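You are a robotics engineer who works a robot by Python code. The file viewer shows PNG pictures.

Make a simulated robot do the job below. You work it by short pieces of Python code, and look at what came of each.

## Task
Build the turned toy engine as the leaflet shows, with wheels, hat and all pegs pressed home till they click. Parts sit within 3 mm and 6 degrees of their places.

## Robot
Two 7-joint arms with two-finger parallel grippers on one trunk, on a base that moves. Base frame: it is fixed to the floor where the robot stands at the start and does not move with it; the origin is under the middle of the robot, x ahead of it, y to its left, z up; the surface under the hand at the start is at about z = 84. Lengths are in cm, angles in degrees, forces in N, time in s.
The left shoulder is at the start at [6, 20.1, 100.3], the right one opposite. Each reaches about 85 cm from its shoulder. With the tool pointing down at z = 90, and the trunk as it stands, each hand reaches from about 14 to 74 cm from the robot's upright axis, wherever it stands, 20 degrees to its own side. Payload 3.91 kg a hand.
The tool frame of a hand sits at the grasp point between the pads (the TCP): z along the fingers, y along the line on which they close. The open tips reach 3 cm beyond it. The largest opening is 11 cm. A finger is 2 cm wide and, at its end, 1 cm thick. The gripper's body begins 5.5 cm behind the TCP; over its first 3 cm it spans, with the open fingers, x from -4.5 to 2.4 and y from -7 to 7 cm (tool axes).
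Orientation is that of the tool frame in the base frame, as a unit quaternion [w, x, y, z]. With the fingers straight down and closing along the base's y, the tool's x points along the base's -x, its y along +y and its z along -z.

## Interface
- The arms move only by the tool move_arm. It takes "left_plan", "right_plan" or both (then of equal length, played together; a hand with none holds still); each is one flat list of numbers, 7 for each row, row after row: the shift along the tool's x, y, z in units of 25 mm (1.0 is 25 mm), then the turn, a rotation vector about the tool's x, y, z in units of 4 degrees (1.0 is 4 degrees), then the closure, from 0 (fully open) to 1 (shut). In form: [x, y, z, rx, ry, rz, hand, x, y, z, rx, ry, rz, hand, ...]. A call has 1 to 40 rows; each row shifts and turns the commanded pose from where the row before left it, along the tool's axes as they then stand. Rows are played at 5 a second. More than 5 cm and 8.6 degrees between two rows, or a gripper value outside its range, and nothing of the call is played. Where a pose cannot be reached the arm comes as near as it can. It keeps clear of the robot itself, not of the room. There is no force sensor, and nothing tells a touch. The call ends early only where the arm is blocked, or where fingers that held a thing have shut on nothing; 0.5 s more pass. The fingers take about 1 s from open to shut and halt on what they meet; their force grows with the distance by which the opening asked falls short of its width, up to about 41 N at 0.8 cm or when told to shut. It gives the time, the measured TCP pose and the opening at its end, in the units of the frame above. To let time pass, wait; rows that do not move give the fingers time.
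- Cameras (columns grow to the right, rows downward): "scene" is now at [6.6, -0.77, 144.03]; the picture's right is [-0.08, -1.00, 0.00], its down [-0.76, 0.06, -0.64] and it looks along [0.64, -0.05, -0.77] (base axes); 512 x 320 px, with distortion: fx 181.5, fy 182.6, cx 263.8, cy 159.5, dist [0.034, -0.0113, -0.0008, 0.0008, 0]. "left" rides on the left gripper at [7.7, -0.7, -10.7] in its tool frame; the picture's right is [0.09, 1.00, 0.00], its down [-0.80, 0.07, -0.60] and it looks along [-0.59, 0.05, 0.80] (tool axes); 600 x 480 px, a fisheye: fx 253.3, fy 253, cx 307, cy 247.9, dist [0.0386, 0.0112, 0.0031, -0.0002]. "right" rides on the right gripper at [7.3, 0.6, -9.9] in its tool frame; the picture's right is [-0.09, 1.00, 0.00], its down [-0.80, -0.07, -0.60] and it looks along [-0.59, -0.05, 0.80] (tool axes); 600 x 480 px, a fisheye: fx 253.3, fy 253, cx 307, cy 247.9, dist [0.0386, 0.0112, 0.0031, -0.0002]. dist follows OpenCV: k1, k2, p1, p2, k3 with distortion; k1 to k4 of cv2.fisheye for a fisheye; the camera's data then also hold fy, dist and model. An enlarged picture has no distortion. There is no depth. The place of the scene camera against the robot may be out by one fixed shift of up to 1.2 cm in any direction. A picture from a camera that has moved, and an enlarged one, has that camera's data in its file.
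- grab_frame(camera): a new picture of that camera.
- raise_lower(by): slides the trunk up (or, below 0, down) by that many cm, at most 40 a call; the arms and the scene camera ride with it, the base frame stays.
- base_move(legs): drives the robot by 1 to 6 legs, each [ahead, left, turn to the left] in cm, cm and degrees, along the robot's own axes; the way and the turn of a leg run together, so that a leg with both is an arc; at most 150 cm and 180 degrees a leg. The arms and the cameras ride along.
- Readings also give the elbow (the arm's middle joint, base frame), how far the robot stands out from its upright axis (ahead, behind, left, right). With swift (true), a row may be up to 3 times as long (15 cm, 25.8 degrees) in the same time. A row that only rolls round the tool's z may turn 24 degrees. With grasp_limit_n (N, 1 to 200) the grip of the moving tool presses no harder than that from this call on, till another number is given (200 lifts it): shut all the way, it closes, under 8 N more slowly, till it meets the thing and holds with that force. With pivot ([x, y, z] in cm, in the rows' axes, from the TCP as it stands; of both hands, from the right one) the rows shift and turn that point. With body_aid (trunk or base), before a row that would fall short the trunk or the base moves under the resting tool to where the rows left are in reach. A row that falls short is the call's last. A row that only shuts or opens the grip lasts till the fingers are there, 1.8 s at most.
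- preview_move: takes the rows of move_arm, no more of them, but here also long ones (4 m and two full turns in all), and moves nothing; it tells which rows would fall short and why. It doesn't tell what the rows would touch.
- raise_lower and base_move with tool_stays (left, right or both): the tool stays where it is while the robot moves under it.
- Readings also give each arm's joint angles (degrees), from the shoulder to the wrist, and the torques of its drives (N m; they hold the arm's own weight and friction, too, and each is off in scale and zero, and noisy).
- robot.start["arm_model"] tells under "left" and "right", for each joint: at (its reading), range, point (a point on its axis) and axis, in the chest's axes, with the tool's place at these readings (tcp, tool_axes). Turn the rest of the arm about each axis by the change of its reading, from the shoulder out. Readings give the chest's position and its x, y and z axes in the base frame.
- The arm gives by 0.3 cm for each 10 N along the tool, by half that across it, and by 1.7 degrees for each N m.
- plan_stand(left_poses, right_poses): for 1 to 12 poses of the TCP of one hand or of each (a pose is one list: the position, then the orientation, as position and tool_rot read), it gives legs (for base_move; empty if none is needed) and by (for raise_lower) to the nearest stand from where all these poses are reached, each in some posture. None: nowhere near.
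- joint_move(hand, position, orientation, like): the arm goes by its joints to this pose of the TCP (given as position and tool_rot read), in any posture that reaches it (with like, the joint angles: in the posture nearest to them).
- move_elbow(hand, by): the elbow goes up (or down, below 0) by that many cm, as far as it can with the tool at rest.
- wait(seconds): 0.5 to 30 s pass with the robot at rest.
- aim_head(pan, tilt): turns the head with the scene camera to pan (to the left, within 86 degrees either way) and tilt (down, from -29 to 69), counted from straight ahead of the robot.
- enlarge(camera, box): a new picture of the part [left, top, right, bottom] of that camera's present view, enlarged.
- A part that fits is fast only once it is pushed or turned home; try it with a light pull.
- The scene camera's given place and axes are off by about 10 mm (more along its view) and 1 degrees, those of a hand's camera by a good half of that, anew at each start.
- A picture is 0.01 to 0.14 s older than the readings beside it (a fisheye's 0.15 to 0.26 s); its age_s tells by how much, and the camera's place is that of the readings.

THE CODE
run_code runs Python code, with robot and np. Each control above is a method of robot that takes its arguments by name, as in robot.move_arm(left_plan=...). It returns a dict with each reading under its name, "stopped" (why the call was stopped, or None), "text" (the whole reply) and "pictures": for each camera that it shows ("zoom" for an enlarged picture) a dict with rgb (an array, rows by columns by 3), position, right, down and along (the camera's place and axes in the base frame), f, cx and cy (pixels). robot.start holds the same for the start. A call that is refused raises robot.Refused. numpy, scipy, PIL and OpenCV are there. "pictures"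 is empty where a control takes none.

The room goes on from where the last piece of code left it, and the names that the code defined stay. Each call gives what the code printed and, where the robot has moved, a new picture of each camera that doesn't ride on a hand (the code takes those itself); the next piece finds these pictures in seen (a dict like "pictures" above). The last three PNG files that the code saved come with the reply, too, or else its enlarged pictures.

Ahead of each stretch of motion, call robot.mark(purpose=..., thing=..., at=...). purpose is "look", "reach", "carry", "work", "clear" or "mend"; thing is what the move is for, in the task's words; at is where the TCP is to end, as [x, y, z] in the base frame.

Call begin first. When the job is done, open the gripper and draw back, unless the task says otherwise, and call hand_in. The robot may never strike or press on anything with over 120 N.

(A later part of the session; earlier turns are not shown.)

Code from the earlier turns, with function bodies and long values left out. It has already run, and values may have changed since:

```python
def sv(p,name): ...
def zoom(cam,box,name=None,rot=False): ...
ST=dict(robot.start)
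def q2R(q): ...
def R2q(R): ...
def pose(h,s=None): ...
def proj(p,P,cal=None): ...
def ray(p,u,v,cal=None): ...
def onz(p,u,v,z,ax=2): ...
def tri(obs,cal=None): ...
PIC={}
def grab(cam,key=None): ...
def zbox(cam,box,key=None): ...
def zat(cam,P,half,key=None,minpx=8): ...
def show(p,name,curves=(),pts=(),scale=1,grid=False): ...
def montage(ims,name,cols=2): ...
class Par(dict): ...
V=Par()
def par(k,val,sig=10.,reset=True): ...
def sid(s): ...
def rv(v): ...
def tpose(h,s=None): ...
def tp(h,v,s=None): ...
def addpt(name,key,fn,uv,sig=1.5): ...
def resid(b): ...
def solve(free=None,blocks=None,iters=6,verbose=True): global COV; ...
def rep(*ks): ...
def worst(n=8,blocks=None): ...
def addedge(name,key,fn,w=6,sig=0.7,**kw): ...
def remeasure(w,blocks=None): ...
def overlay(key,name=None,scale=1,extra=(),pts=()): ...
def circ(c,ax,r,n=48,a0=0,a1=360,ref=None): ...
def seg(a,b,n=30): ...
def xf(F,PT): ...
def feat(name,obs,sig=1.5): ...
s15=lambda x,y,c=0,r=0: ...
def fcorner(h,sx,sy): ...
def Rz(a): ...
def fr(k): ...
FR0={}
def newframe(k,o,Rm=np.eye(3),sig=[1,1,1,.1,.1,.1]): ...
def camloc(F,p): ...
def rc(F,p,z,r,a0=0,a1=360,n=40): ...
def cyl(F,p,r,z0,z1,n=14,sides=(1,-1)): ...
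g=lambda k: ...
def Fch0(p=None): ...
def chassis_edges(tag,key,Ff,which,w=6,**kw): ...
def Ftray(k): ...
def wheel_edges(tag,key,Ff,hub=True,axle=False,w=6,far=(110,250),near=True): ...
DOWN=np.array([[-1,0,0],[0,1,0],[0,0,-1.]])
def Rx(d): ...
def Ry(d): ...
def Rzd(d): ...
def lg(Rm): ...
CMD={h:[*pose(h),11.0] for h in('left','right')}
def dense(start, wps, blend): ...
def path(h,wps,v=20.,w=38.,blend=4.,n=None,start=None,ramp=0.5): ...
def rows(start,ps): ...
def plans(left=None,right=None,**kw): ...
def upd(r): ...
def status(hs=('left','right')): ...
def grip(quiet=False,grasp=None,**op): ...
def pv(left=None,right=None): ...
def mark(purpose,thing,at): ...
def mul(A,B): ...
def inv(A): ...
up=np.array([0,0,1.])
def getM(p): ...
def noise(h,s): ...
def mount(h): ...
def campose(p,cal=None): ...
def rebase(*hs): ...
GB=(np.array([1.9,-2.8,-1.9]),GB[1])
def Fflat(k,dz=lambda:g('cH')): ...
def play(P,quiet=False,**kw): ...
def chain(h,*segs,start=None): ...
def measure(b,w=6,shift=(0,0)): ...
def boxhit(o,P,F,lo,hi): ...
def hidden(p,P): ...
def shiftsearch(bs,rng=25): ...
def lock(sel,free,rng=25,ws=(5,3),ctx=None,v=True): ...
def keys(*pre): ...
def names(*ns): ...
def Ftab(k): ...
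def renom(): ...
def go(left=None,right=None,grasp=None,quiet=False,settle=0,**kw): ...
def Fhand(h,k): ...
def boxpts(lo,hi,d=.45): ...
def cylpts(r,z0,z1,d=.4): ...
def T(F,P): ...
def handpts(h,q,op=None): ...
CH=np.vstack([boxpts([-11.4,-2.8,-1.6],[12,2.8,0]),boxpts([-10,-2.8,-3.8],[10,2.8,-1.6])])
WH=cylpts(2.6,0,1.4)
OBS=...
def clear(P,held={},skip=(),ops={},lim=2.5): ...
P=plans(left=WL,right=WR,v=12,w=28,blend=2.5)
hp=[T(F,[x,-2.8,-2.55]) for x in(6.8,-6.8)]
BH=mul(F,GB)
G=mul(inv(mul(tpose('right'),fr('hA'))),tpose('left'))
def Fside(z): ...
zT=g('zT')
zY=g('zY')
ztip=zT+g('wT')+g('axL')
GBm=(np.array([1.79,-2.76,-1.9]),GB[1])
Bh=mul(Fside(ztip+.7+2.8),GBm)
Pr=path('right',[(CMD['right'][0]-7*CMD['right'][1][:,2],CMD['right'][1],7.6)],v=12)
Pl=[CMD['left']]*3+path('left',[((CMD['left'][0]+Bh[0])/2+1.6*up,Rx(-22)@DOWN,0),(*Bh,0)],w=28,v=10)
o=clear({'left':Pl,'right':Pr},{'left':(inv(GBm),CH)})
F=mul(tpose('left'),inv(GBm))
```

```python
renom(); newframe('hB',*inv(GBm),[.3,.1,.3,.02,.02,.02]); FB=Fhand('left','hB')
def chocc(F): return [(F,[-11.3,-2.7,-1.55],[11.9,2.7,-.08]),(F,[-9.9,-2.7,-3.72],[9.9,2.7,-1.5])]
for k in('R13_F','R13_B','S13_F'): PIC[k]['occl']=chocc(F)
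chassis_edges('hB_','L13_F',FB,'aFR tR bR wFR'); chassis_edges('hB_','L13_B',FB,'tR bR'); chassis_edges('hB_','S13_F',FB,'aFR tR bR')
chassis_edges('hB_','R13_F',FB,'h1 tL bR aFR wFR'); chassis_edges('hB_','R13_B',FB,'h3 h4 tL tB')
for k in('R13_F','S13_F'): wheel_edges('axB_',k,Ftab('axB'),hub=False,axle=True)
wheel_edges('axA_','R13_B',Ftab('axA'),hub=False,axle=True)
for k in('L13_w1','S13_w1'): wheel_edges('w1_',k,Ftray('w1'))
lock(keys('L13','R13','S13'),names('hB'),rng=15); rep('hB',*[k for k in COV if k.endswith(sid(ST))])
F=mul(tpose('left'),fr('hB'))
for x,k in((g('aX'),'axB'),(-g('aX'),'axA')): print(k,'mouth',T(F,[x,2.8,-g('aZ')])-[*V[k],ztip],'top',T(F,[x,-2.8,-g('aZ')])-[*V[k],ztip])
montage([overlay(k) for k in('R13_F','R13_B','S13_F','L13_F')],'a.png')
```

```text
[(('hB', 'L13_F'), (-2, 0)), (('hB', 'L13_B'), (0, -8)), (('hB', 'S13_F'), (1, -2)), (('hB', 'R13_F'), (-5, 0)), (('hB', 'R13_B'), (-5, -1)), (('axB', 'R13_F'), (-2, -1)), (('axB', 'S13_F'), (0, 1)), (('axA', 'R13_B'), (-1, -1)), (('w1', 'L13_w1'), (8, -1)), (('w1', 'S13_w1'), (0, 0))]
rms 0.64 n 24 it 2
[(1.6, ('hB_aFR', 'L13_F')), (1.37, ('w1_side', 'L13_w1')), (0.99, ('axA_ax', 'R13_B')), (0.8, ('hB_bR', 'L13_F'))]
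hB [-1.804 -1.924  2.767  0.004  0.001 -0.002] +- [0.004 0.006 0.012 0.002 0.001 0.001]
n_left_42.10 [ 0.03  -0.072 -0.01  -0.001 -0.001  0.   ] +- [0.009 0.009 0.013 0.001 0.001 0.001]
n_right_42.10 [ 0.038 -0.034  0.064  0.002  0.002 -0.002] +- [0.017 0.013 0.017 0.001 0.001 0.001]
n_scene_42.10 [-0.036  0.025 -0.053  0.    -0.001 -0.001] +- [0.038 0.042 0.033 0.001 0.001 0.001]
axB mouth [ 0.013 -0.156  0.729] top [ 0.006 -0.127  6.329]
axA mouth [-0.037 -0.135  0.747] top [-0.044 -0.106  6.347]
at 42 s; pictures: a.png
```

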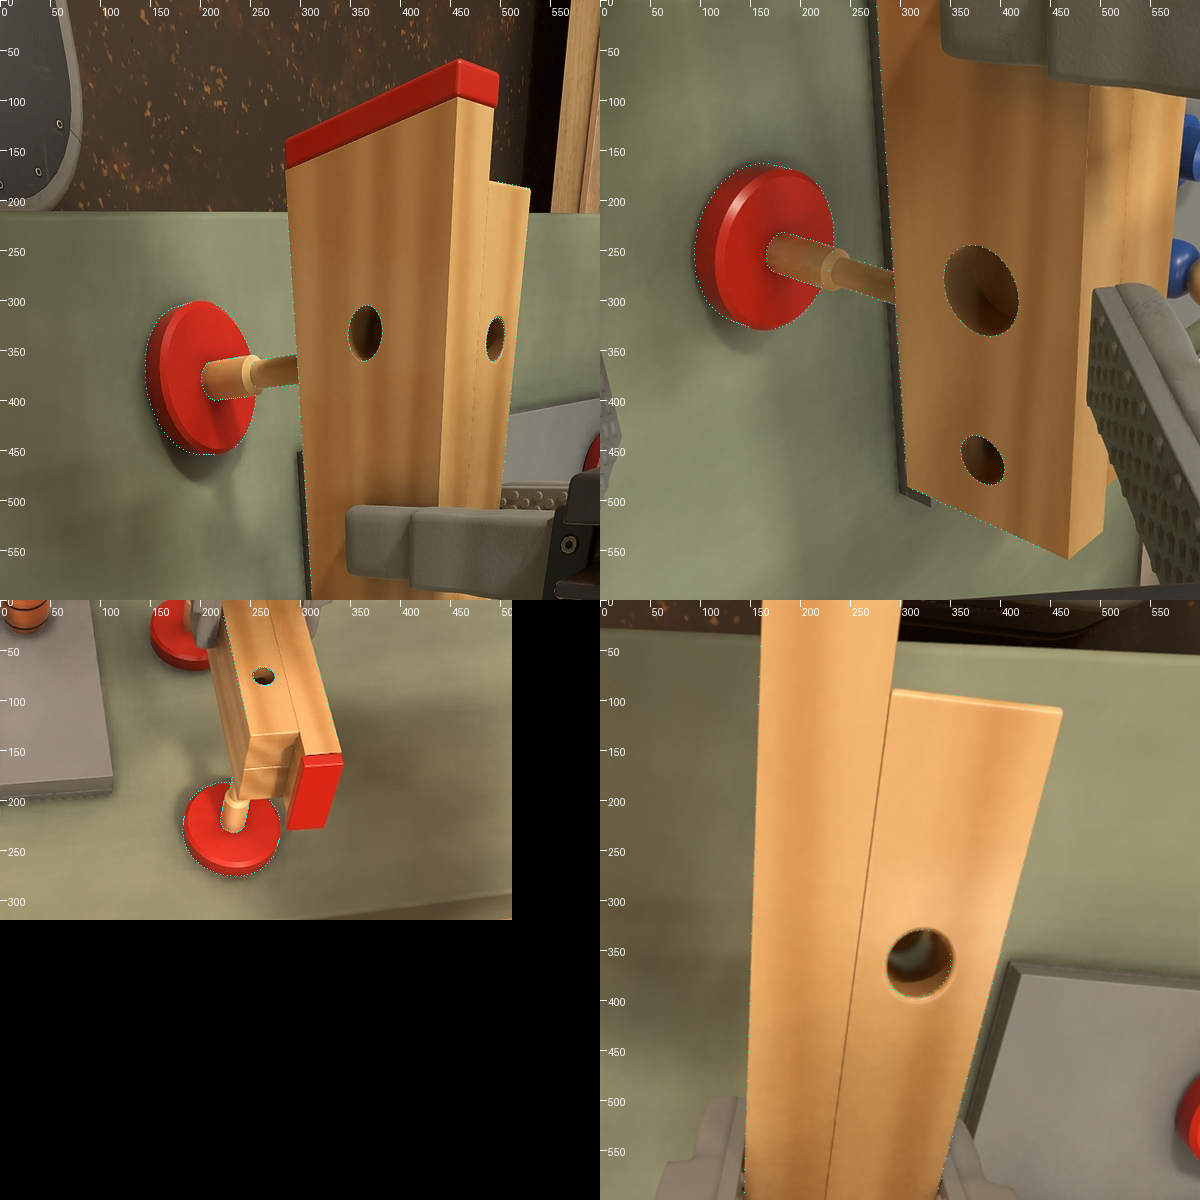

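```python
def rel(h,d,dR=None,op=None): return (CMD[h][0]+np.array(d,float),(dR if dR is not None else np.eye(3))@CMD[h][1],CMD[h][2] if op is None else op)
t0=np.array(ST['left_joint torques'])
mark('work','chassis onto the axles',CMD['left'][0]-7.5*up)
go(left=[rel('left',[0,.09,-.5],Rx(.2)),rel('left',[0,.09,-4.15],Rx(.2))],v=3,blend=.3,ramp=.3,settle=1); print(t0,ST['left_joint torques'])
def side_check(n):
    F=mul(tpose('left'),fr('hB'))
    zat('left',T(F,[6.8,-2.8,-1.9]),4,f'L{n}_F'); zat('left',[*V['w1'],86.5],3,f'L{n}_w1')
    zat('right',T(F,[6.8,2,-1]),7,f'R{n}_F'); zat('right',T(F,[-6.8,2,-1]),7,f'R{n}_B'); zat('scene',T(F,[6.8,2,-2]),7,f'S{n}_F'); zat('scene',[*V['w1'],86.5],4,f'S{n}_w1'); renom()
    for k in(f'R{n}_F',f'R{n}_B',f'S{n}_F'): PIC[k]['occl']=chocc(F)
    chassis_edges('hB_',f'S{n}_F',FB,'tR bR'); chassis_edges('hB_',f'R{n}_F',FB,'h1 tL bR wFR'); chassis_edges('hB_',f'R{n}_B',FB,'h3 h4 tL tB'); chassis_edges('hB_',f'L{n}_F',FB,'tR bR wFR')
    for k in(f'R{n}_F',f'S{n}_F'): wheel_edges('axB_',k,Ftab('axB'),hub=False)
    wheel_edges('axA_',f'R{n}_B',Ftab('axA'),hub=False)
    for k in(f'L{n}_w1',f'S{n}_w1'): wheel_edges('w1_',k,Ftray('w1'))
    lock(keys(f'L{n}',f'R{n}',f'S{n}'),names(),rng=12)
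    F=mul(tpose('left'),fr('hB'))
    for x,k in((g('aX'),'axB'),(-g('aX'),'axA')): print(k,'mouth',T(F,[x,2.8,-g('aZ')])-[*V[k],ztip])
    montage([overlay(k) for k in(f'R{n}_F',f'R{n}_B',f'S{n}_F',f'L{n}_F')],'a.png')
side_check(14)
```

```text
t 44.2
left p [ 45.61 -14.66  94.2 ] err [ 0.048  0.029 -0.158] rot err [-0.2  -0.11 -0.06] open 3.79 q [-43.5, 56.3, 0.5, 66.3, -15.6, 72.0, 50.3]
[ -4.58 -18.64   1.73  -6.9    0.05   0.04  -0.04] [-4.67, -18.29, 1.52, -6.47, -0.06, -0.07, 0.04]
[(('hB', 'S14_F'), (0, -6)), (('hB', 'R14_F'), (4, -4)), (('hB', 'R14_B'), (7, 2)), (('hB', 'L14_F'), (0, -1)), (('axB', 'R14_F'), (-1, -1)), (('axB', 'S14_F'), (0, 0)), (('axA', 'R14_B'), (-1, -1)), (('w1', 'L14_w1'), (-7, -10)), (('w1', 'S14_w1'), (0, 0))]
rms 0.58 n 18 it 1
[(1.02, ('w1_side', 'L14_w1')), (0.9, ('w1_far', 'L14_w1')), (0.68, ('w1_side', 'S14_w1')), (0.65, ('w1_far', 'S14_w1'))]
axB mouth [ 0.089  0.027 -3.383]
axA mouth [ 0.038  0.039 -3.344]
at 44 s; pictures: scene, a.png
```

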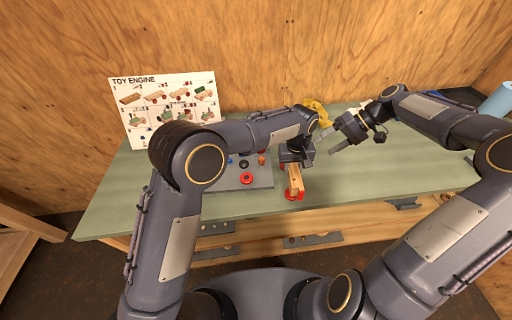

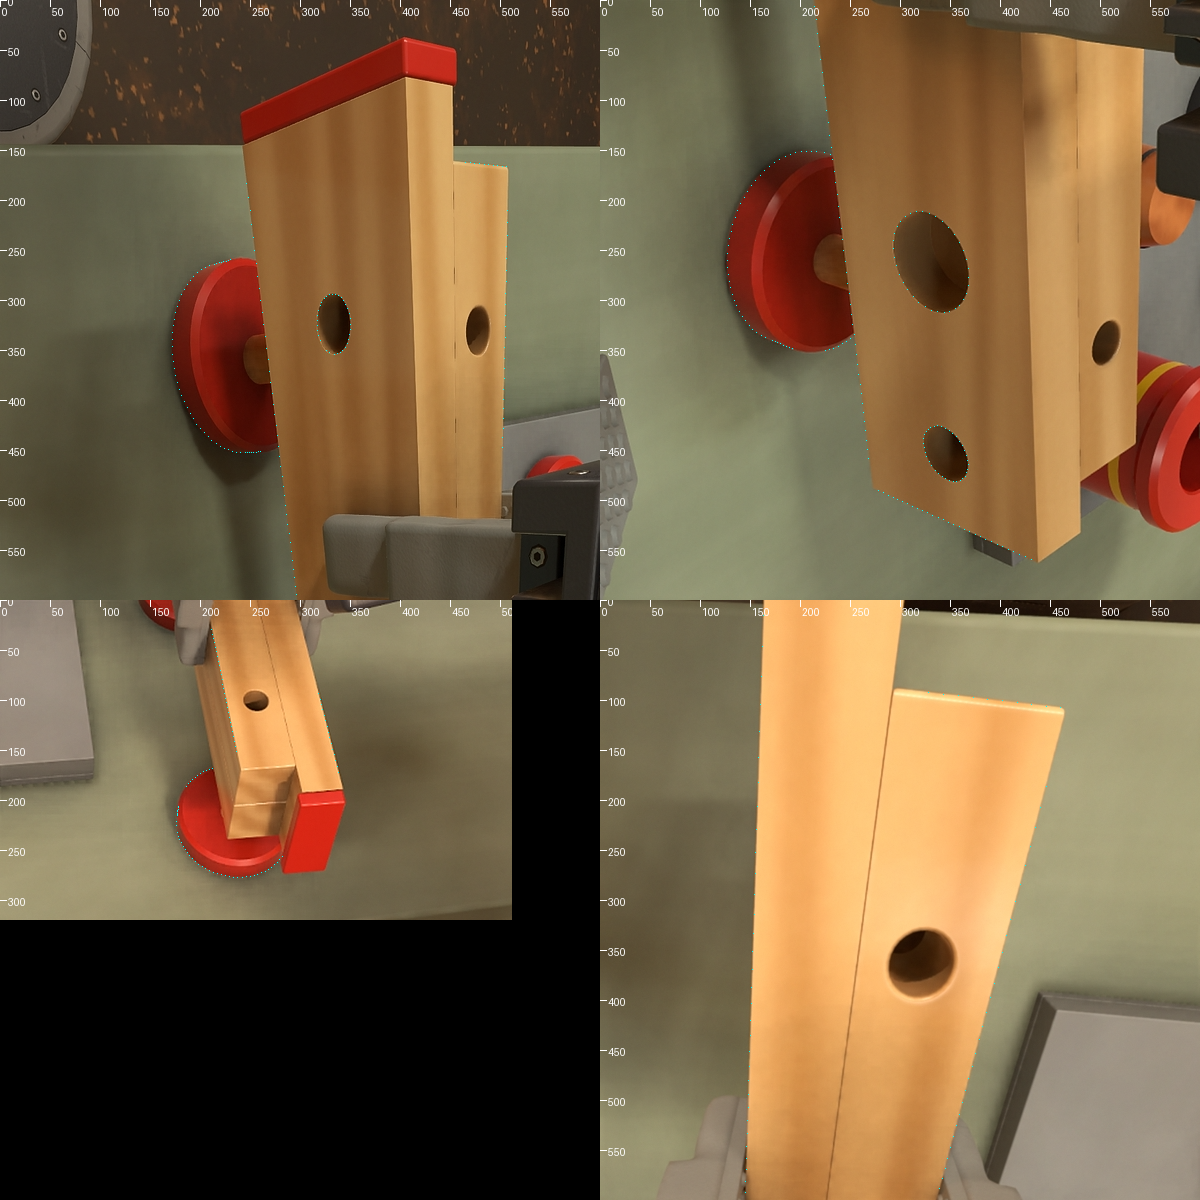

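```python
AM=robot.start['arm_model']
def jac(h,s):
    m=AM[h]; dq=np.radians(np.array(s[h+'_joint angles'])-m['at']); Rm=np.eye(3); t=np.zeros(3); ps=[];axs=[]
    for p0,a0,d in zip(m['point'],m['axis'],dq):
        p=Rm@p0+t; a=Rm@np.array(a0); ps.append(p);axs.append(a); Q=rv(a*d); Rm=Q@Rm; t=Q@(t-p)+p
    tcp=Rm@m['tcp']+t
    return np.array([np.r_[np.cross(a,tcp-p)/100,a] for p,a in zip(ps,axs)]).T
def force(h,s0,s1=None):
    s1=s1 or ST; dt=np.array(s1[h+'_joint torques'])-s0[h+'_joint torques']
    return -np.linalg.lstsq(jac(h,s1)[:3].T,dt,rcond=None)[0].round(1)
s0=dict(ST)
go(left=[rel('left',[-.04,0,-3.6])],v=3,ramp=.3,settle=1); print('force on hand',force('left',s0))
side_check(15)
```

```text
t 46.1
left p [ 45.71 -14.8   91.01] err [ 0.188 -0.111  0.252] rot err [-0.09 -0.   -0.06] open 3.79 q [-42.8, 58.6, 0.0, 68.5, -15.9, 67.5, 50.6]
force on hand [0.6 0.7 4.3]
[(('hB', 'S15_F'), (-3, -6)), (('hB', 'R15_F'), (2, -7)), (('hB', 'R15_B'), (4, -7)), (('hB', 'L15_F'), (0, -2)), (('axB', 'R15_F'), (2, 2)), (('axB', 'S15_F'), (-2, -1)), (('axA', 'R15_B'), (3, -2)), (('w1', 'L15_w1'), (-8, 8)), (('w1', 'S15_w1'), (0, 0))]
rms 0.76 n 18 it 3
[(1.98, ('axB_side', 'S15_F')), (1.55, ('w1_side', 'L15_w1')), (1.0, ('axB_far', 'S15_F')), (0.8, ('w1_side', 'S15_w1'))]
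axB mouth [ 0.09  -0.016 -6.813]
axA mouth [ 0.04   0.015 -6.826]
at 46 s; pictures: scene, a.png
```

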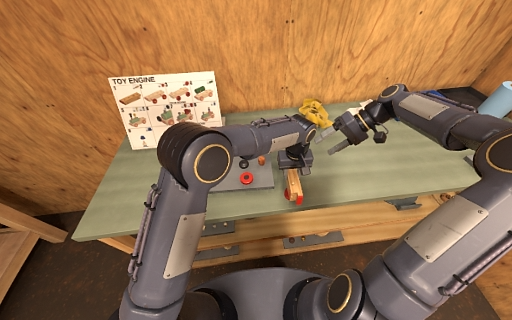

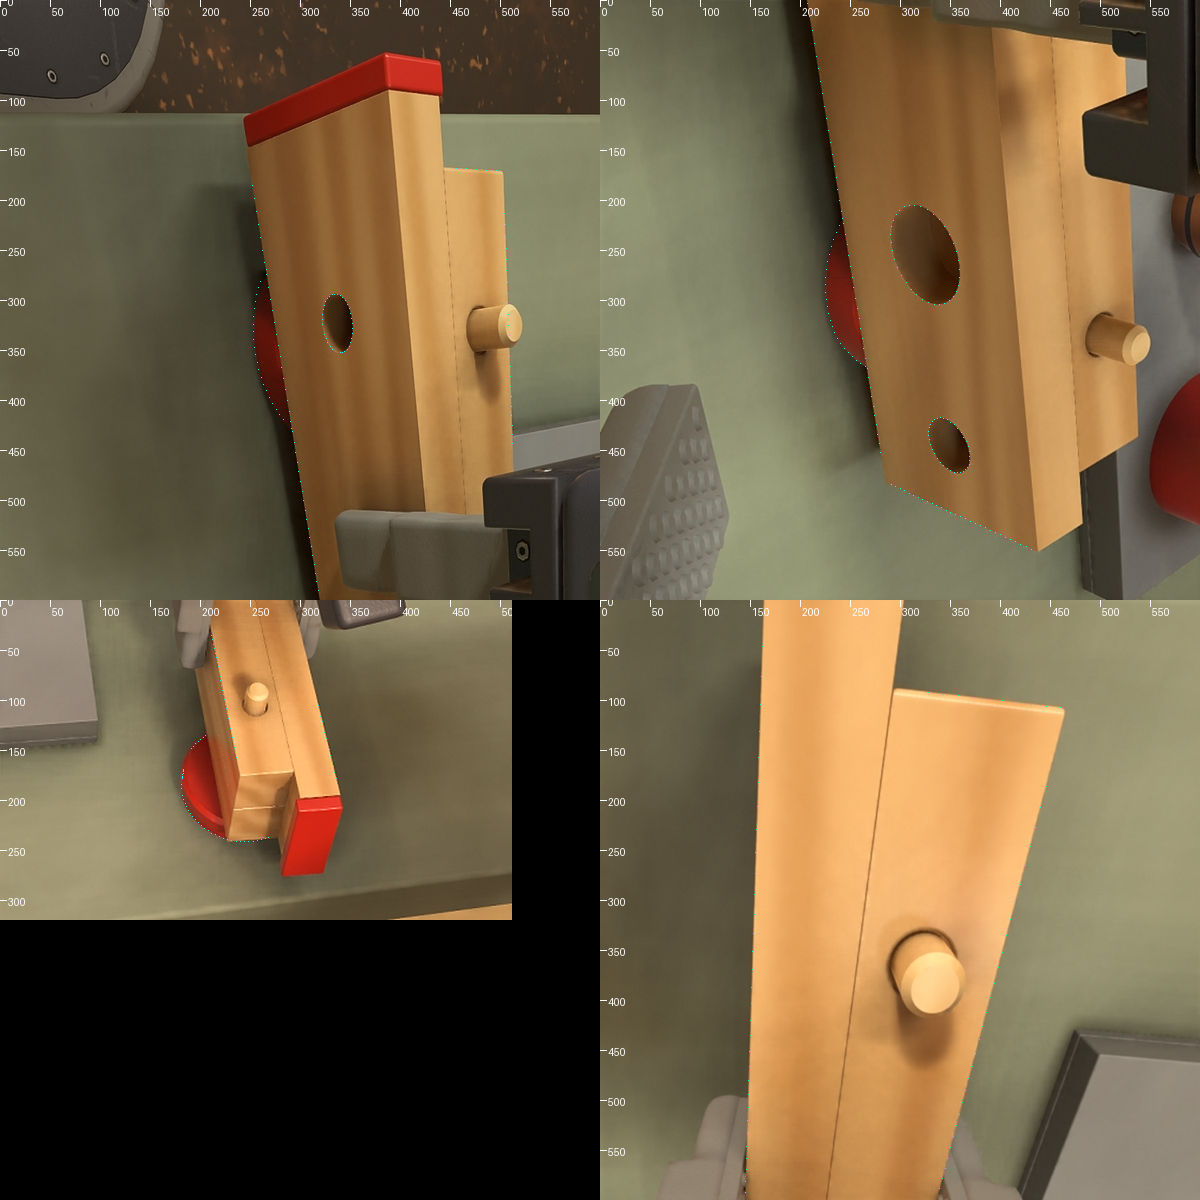

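```python
Fs0=mul(tpose('left'),fr('hB'))
mark('clear','chassis',CMD['left'][0]+5*up)
go(left=[rel('left',[0,0,.15],op=7.2)],n=4,quiet=True); print(ST['left_opening'])
g1=np.array([*V['w1'],zY+3.3])
mark('reach','first loose wheel',g1)
P=plans(left=[rel('left',[0,0,6.5]),(g1+6*up,DOWN,7.2),(g1,DOWN,7.2)],blend=[2.8,3.5],v=17); o=clear(P,skip=('axA','axB'))
OBS['chassis']=T(Fs0,CH); o=clear(P)
play({'left':P['left']+[P['left'][-1]]})
zat('left',[*V['w1'],86.5],3.6,'L16_w1'); renom(); wheel_edges('w1_','L16_w1',Ftray('w1')); lock(keys('L16'),names()); print(tpose('left')[0]-g1)
montage([overlay('L16_w1'),show(grab('left'),None)],'a.png')
```

```text
7.18
rows 11 near: {('left', 'right'): (1.22, 0), ('left', 'w1'): (1.0, 10), ('left', 'tray'): (0.38, 10), ('left', 'table'): (2.09, 10)}
rows 11 near: {('left', 'chassis'): (1.61, 0), ('left', 'right'): (1.22, 0), ('left', 'w1'): (1.0, 10), ('left', 'tray'): (0.38, 10), ('left', 'table'): (2.09, 10)}
t 50.3
left p [47.76  2.51 89.19] err [-0.043  0.05  -0.041] rot err [ 0.34  0.23 -0.11] open 7.18 q [-28.0, 44.0, -3.8, 89.4, -18.7, 57.0, 36.6]
[(('w1', 'L16_w1'), (0, -9))]
rms 0.69 n 6 it 1
[(0.56, ('w1_side', 'L16_w1')), (0.51, ('w1_far', 'L16_w1')), (0.26, ('w1_hub', 'L16_w1')), (0.14, ('w1_near', 'L16_w1'))]
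[0.009 0.051 0.083]
at 50 s; pictures: scene, a.png
```

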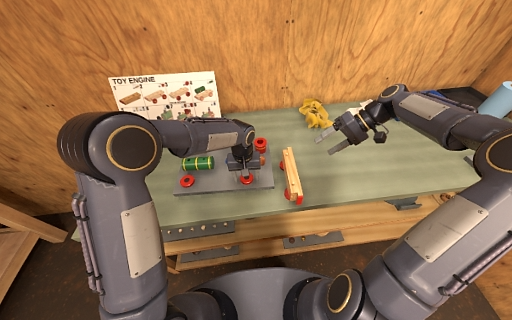

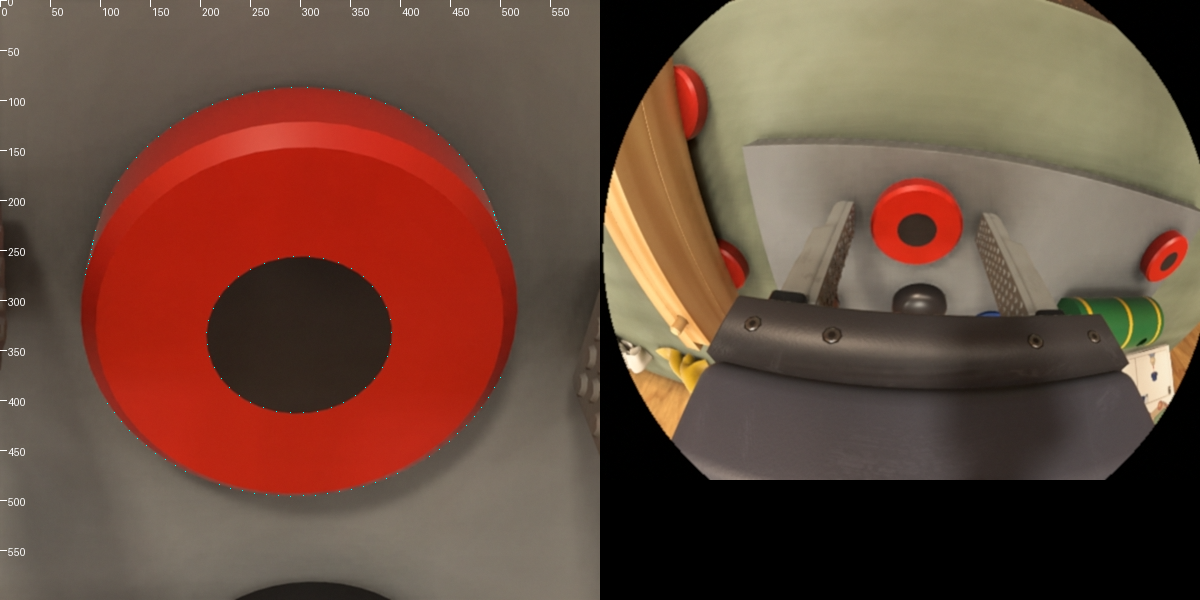

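```python
def tip_edges(tag,key,Ff,r=lambda:g('axR'),L=1.0,top=True,w=6):
    addedge(tag+'side',key,lambda p:cyl(Ff(p),p,r(),-L,-.15,10),w)
    addedge(tag+'far',key,lambda p:rc(Ff(p),p,-.12,r(),100,260,12),w)
    if top: addedge(tag+'top',key,lambda p:rc(Ff(p),p,0,r()-.12,-90,90,12),w,sig=1.2)
def Fpt(k): return lambda p=None:(V[k][:3],np.eye(3))
par('tipA',[*V['axA'],ztip],[.2,.2,.02]); par('tipB',[*V['axB'],ztip],[.2,.2,.02])
newframe('cs',*Fs0,[.2,.2,.05,.01,.01,.02]); FS=lambda p=None:fr('cs')
for n in'AB':
    zat('right',V['tip'+n]-.5*up,2,'R16_t'+n); zat('scene',V['tip'+n]-.5*up,3,'S16_t'+n)
    for k in('R16_t','S16_t'): tip_edges('tip'+n+'_',k+n,Fpt('tip'+n))
zat('left',V['tipA']-.5*up,1.5,'L16_tA'); tip_edges('tipA_','L16_tA',Fpt('tipA'))
def side_views(n,FS=FS,tag='cs_',occl=()):
    F=FS(); zat('right',T(F,[6.8,0,-1]),6.5,f'R{n}_F'); zat('right',T(F,[-6.8,0,-1]),6.5,f'R{n}_B'); zat('scene',T(F,[0,-1,-2]),12,f'S{n}_F')
    for k in(f'R{n}_F',f'R{n}_B',f'S{n}_F'): PIC[k]['occl']=list(occl)
    chassis_edges(tag,f'S{n}_F',FS,'tR bR wFR'); chassis_edges(tag,f'R{n}_F',FS,'h1 tL bR wFR'); chassis_edges(tag,f'R{n}_B',FS,'h3 h4 tL tB')
side_views(16); renom()
lock(keys('L16','R16','S16'),names('tipA','tipB','cs'),rng=20); rep('tipA','tipB','cs')
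montage([overlay(k) for k in('R16_tA','R16_tB','L16_tA','S16_tA','S16_tB','S16_F')],'a.png',3)
newframe('hW1',*mul(inv(tpose('left')),Ftray('w1')()),[.08,.08,.05,.015,.015,1e-6])
grip(left=0); assert 4.8<ST['left_opening']<5.4
hov=V['tipA']+[0,0,3.4+.5]
OBS.pop('w1')
P=plans(left=[(g1+8*up,DOWN,0),(hov+1.3*up,DOWN,0),(hov,DOWN,0)],blend=[4,3],v=14); o=clear(P,{'left':(fr('hW1'),WH)})
assert min(v[0] for v in o.values())>.25
mark('carry','first loose wheel',hov); play({'left':P['left']+[P['left'][-1]]})
```

```text
[(('w1', 'L16_w1'), (0, 0)), (('tipA', 'R16_tA'), (5, -6)), (('tipA', 'S16_tA'), (-5, 8)), (('tipB', 'R16_tB'), (2, 7)), (('tipB', 'S16_tB'), (-5, 5)), (('tipA', 'L16_tA'), (17, 8)), (('cs', 'S16_F'), (0, 0)), (('cs', 'R16_F'), (1, -2)), (('cs', 'R16_B'), (3, -3))]
rms 1.03 n 30 it 4
[(1.99, ('tipA_far', 'R16_tA')), (1.89, ('tipA_far', 'S16_tA')), (1.63, ('tipB_far', 'R16_tB')), (1.63, ('cs_wFR', 'S16_F'))]
tipA [ 54.248 -14.04   92.248] +- [0.027 0.026 0.013]
tipB [ 40.645 -14.006  92.241] +- [0.026 0.028 0.015]
cs [ 47.462 -16.677  88.282   0.001   0.003   0.002] +- [0.027 0.028 0.016 0.002 0.001 0.001]
t 51.6
left p [47.76  2.49 89.24] err [-0.043  0.03   0.009] rot err [ 0.11  0.11 -0.23] open 5.07 q [-28.0, 43.9, -3.8, 89.5, -18.6, 56.8, 36.6]
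rows 12 near: {('left', 'tray'): (0.86, 0), ('left_held', 'table'): (2.31, 0), ('left_held', 'tray'): (0.54, 0), ('left', 'axA'): (2.21, 8), ('left_held', 'axA'): (0.67, 11), ('left', 'right'): (2.42, 10), ('left_held', 'chassis'): (1.73, 11), ('left', 'chassis'): (2.02, 11)}
t 54.4
left p [ 54.21 -14.2   96.34] err [-0.038 -0.16   0.192] rot err [ 0.23 -0.11 -0.11] open 5.07 q [-38.6, 67.3, -1.2, 39.6, -14.8, 85.8, 40.7]
at 54 s; pictures: scene, a.png
```

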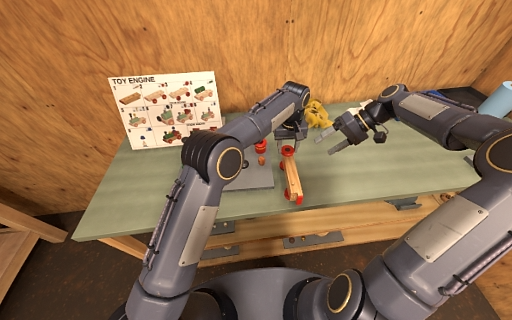

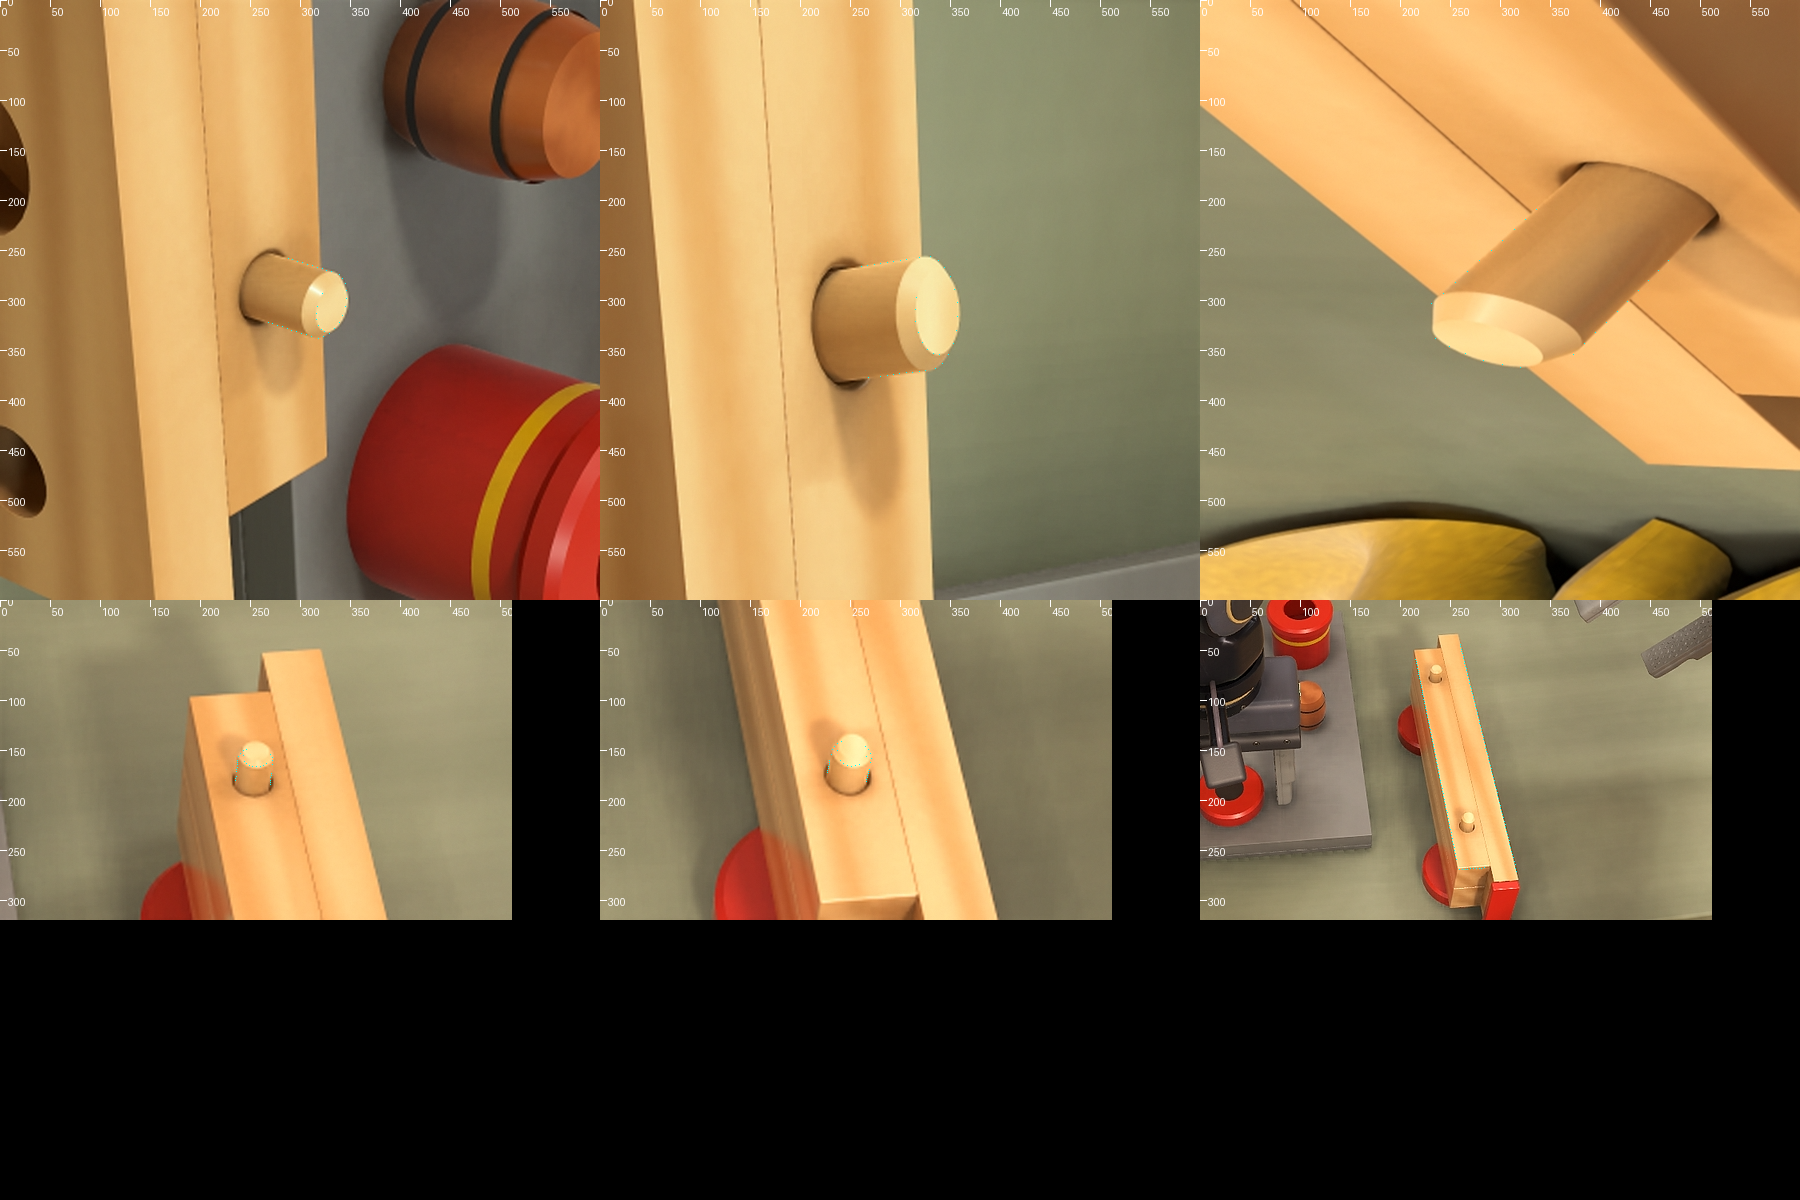

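```python
def wheel_check(n,hk,tip,free=()):
    Fw=mul(tpose('left'),fr(hk))
    for c in('left','right','scene'):
        k=f'{c[0].upper()}{n}_w'; zat(c,T(Fw,[0,0,.5]),3.6 if c!='scene' else 4.5,k); wheel_edges(hk+'_',k,Fhand('left',hk))
    oc=[(Fw,[-2.7,-2.7,0],[2.7,2.7,1.4])]
    side_views(n,occl=oc)
    F=FS(); 
    zat('left',T(F,[4,-2.8,-1.9]) if tip=='tipA' else T(F,[9.5,-2.8,-1.9]),5 if tip=='tipA' else 3,f'L{n}_F'); PIC[f'L{n}_F']['occl']=oc
    chassis_edges('cs_',f'L{n}_F',FS,'tR bR wFR')
    ot='tipB' if tip=='tipA' else None
    if ot:
        tip_edges(ot+'_',f'L{n}_F',Fpt(ot)); tip_edges(ot+'_',f'R{n}_F',Fpt(ot))
    renom(); lock(keys(f'L{n}',f'R{n}',f'S{n}'),names(*free),rng=15)
    Fw=mul(tpose('left'),fr(hk)); print('wheel - tip',Fw[0]-V[tip],'axis',Fw[1][:,2],'in hand',V[hk],'tool-cmd',tpose('left')[0]-CMD['left'][0])
    montage([overlay(k) for k in(f'L{n}_w',f'R{n}_w',f'S{n}_w',f'L{n}_F')],'a.png')
    return Fw[0]-V[tip]
e=wheel_check(17,'hW1','tipA',('hW1',))
```

```text
[(('hW1', 'L17_w'), (4, 4)), (('hW1', 'R17_w'), (-15, -11)), (('hW1', 'S17_w'), (-5, -3)), (('cs', 'S17_F'), (0, 2)), (('cs', 'R17_F'), (0, -5)), (('cs', 'R17_B'), (1, -5)), (('cs', 'L17_F'), (-3, -15)), (('tipB', 'L17_F'), (-15, -15)), (('tipB', 'R17_F'), (-1, -4))]
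rms 0.7 n 24 it 4
[(2.27, ('hW1_near', 'R17_w')), (1.5, ('hW1_hub', 'R17_w')), (1.26, ('hW1_side', 'L17_w')), (0.93, ('hW1_far', 'R17_w'))]
wheel - tip [ 0.029 -0.111  0.847] axis [-0.002  0.002  1.   ] in hand [-0.029 -0.02   3.332 -0.001  0.001  0.   ] tool-cmd [-0.001 -0.103  0.279]
at 54 s; pictures: a.png
```

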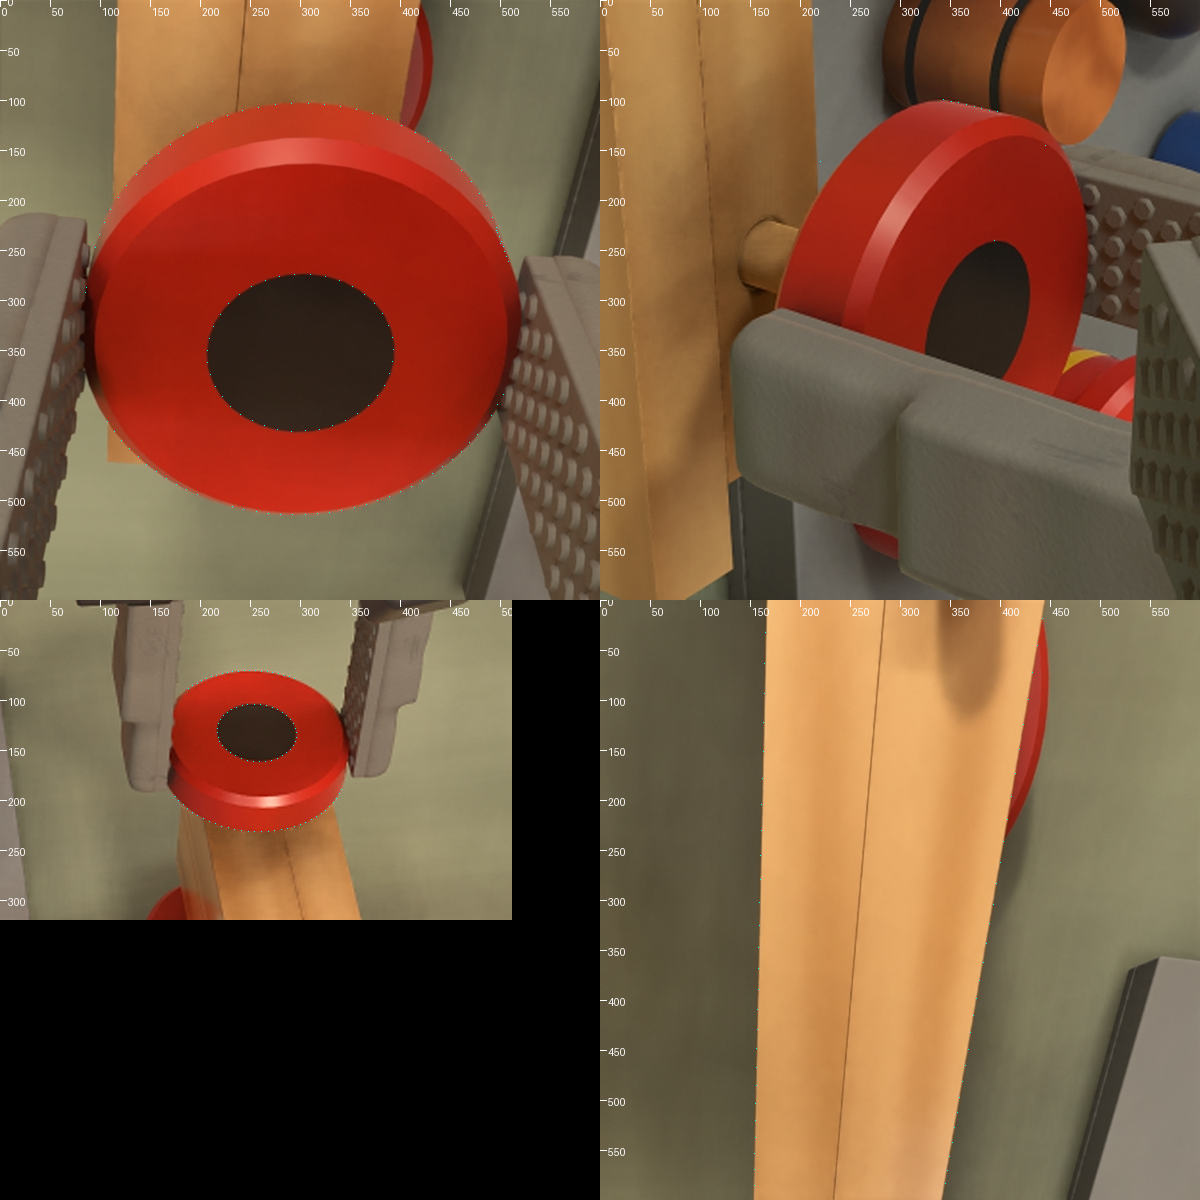

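```python
s0=dict(ST); mark('work','first loose wheel',V['tipA']+[0,0,2.3])
go(left=[rel('left',[-.03,.05,-.3]),rel('left',[-.03,.05,-1.15])],v=1.8,ramp=.2,blend=.2,settle=1); print('force',force('left',s0))
e=wheel_check(18,'hW1','tipA')
```

```text
t 55.7
left p [ 54.31 -13.98  95.14] err [0.092 0.01  0.142] rot err [ 0.11 -0.11 -0.11] open 5.07 q [-38.2, 67.5, -1.3, 41.4, -14.9, 83.7, 40.8]
force [-0.1  0.2 -0. ]
[(('hW1', 'L18_w'), (0, 0)), (('hW1', 'R18_w'), (-3, -6)), (('hW1', 'S18_w'), (1, 3)), (('cs', 'S18_F'), (0, 2)), (('cs', 'R18_F'), (-2, -3)), (('cs', 'R18_B'), (0, -3)), (('cs', 'L18_F'), (4, -10)), (('tipB', 'L18_F'), (-15, -15)), (('tipB', 'R18_F'), (-2, -3))]
rms 0.66 n 18 it 1
[(1.95, ('hW1_far', 'R18_w')), (1.21, ('hW1_side', 'L18_w')), (0.74, ('hW1_hub', 'L18_w')), (0.71, ('tipB_far', 'R18_F'))]
wheel - tip [ 0.065 -0.004 -0.414] axis [-0.003  0.002  1.   ] in hand [-0.029 -0.02   3.332 -0.001  0.001  0.   ] tool-cmd [ 0.062 -0.045  0.167]
at 56 s; pictures: scene, a.png
```

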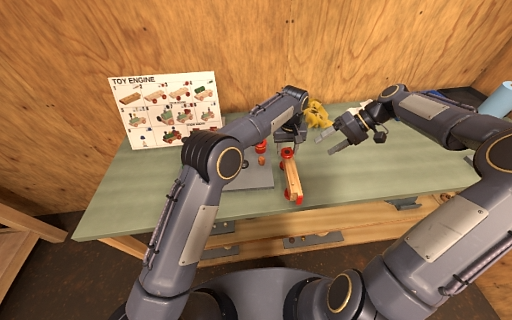

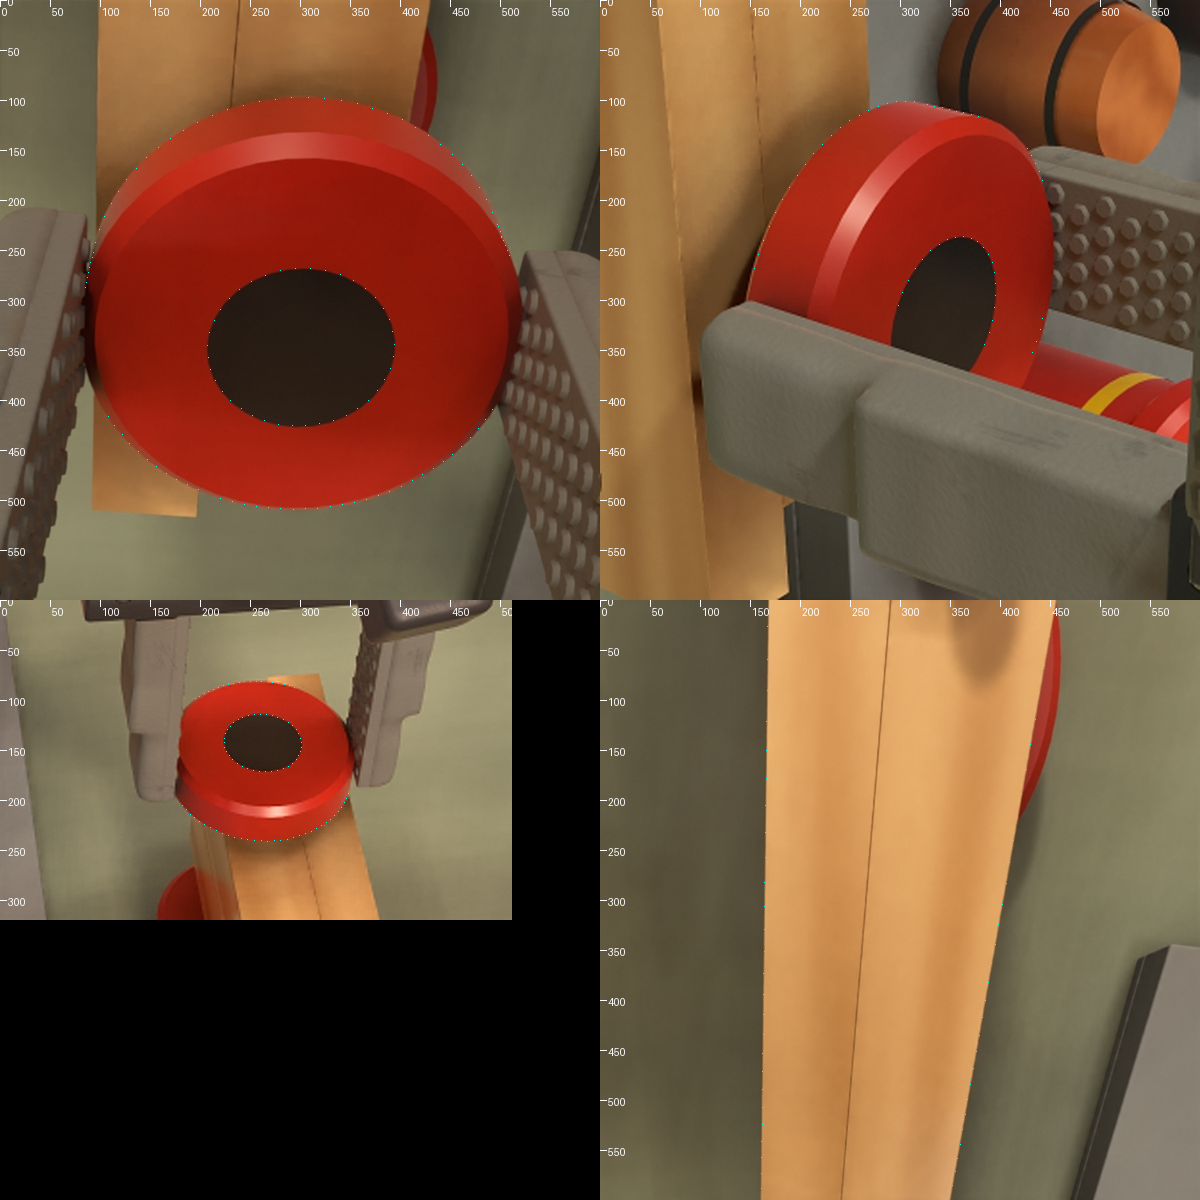

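```python
go(left=[rel('left',[-.03,0,-1.25])],v=1.5,ramp=.2,settle=1); print('force',force('left',s0))
def rehand(new,old): FR0[new]=FR0[old]; par(new,V[old],[.08,.08,.3,.03,.03,1e-6])
rehand('hW1b','hW1')
e=wheel_check(19,'hW1b','tipA',('hW1b',))
```

```text
t 57.2
left p [ 54.36 -14.08  94.51] err [ 0.172 -0.09   0.762] rot err [ 0.11 -0.34 -0.11] open 5.07 q [-38.1, 67.8, -1.3, 41.9, -14.9, 82.7, 40.9]
force [-3.1  3.2 14.6]
[(('hW1b', 'L19_w'), (0, 0)), (('hW1b', 'R19_w'), (3, -15)), (('hW1b', 'S19_w'), (-1, 2)), (('cs', 'S19_F'), (0, 1)), (('cs', 'R19_F'), (-2, -2)), (('cs', 'R19_B'), (-1, -3)), (('cs', 'L19_F'), (-1, -11)), (('tipB', 'L19_F'), (-15, -15)), (('tipB', 'R19_F'), (-3, -2))]
rms 0.62 n 24 it 3
[(1.27, ('hW1b_far', 'R19_w')), (0.91, ('hW1b_side', 'L19_w')), (0.73, ('tipB_far', 'R19_F')), (0.72, ('tipB_side', 'R19_F'))]
wheel - tip [-0.003 -0.035 -0.963] axis [ 0.001 -0.002  1.   ] in hand [-0.    -0.021  3.291 -0.006  0.01   0.   ] tool-cmd [ 0.039 -0.071  0.828]
at 57 s; pictures: scene, a.png
```

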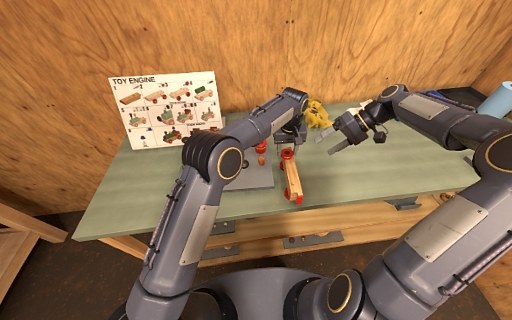

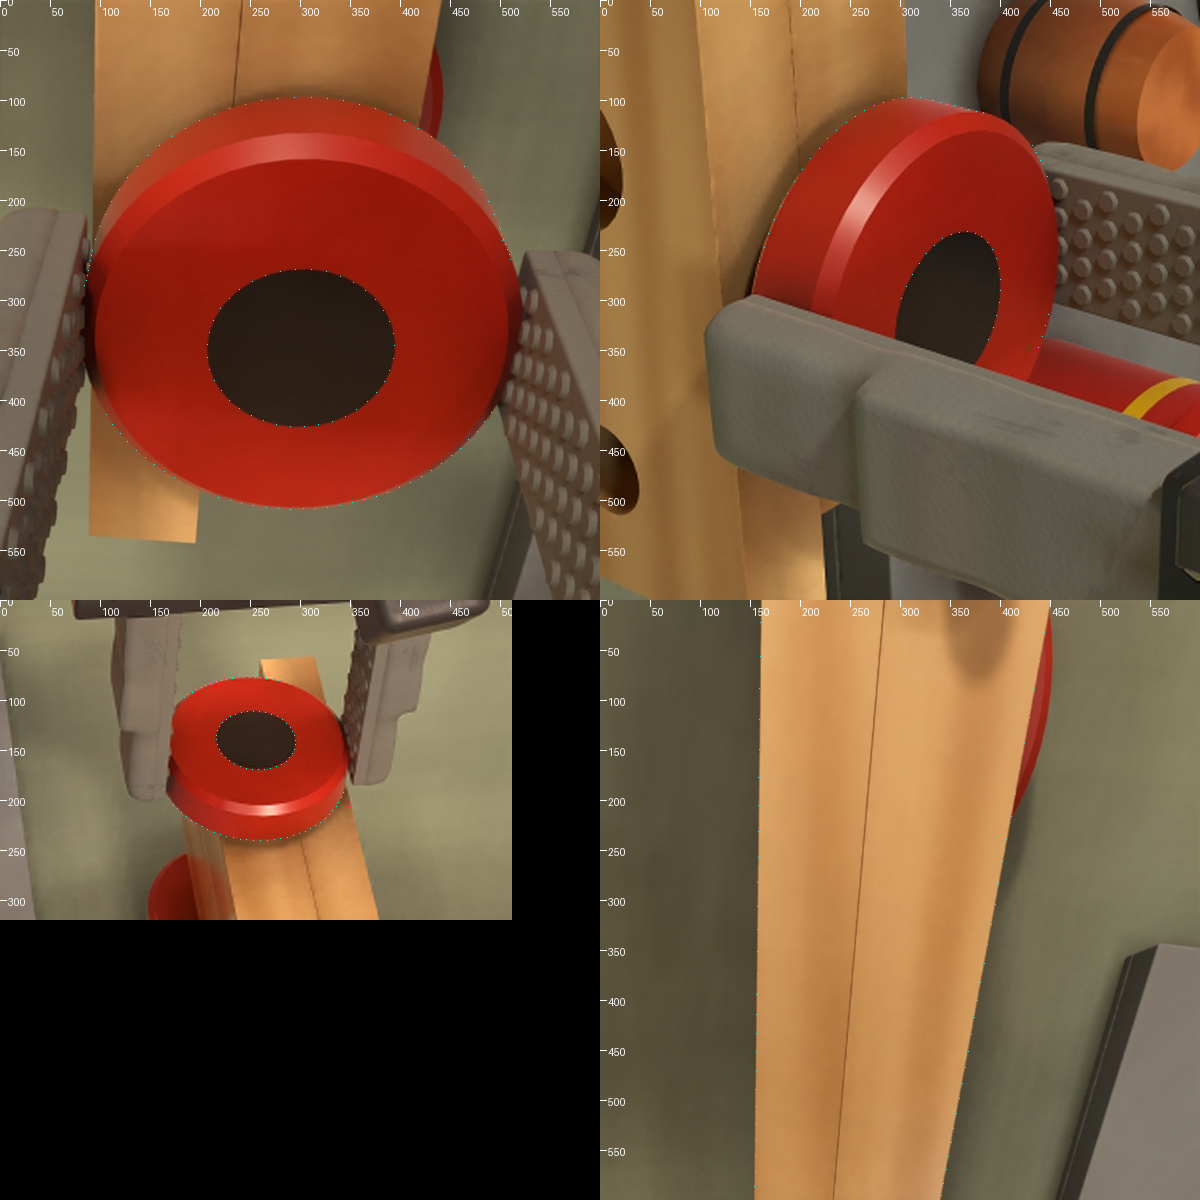

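```python
go(left=[rel('left',[-.1,.1,-.8])],v=1.5,ramp=.2,settle=1); print('force',force('left',s0))
rehand('hW1c','hW1b')
e=wheel_check(20,'hW1c','tipA',('hW1c',))
```

```text
t 58.3
left p [ 54.21 -14.02  94.14] err [ 0.122 -0.13   1.192] rot err [-0.11 -0.46 -0.11] open 5.08 q [-38.1, 67.8, -1.4, 42.9, -15.0, 81.5, 41.0]
force [-0.6  2.4 19.9]
[(('hW1c', 'L20_w'), (7, 15)), (('hW1c', 'R20_w'), (15, 9)), (('hW1c', 'S20_w'), (2, -7)), (('cs', 'S20_F'), (0, 1)), (('cs', 'R20_F'), (-1, -2)), (('cs', 'R20_B'), (-1, -2)), (('cs', 'L20_F'), (2, -3)), (('tipB', 'L20_F'), (-15, -15)), (('tipB', 'R20_F'), (-2, -2))]
rms 0.63 n 24 it 2
[(1.11, ('hW1c_far', 'R20_w')), (0.86, ('hW1c_far', 'L20_w')), (0.73, ('tipB_far', 'R20_F')), (0.68, ('tipB_side', 'R20_F'))]
wheel - tip [-0.004 -0.035 -0.969] axis [ 0.004 -0.002  1.   ] in hand [ 0.025 -0.02   2.846 -0.01   0.016  0.   ] tool-cmd [ 0.156 -0.161  1.176]
at 58 s; pictures: scene, a.png
```

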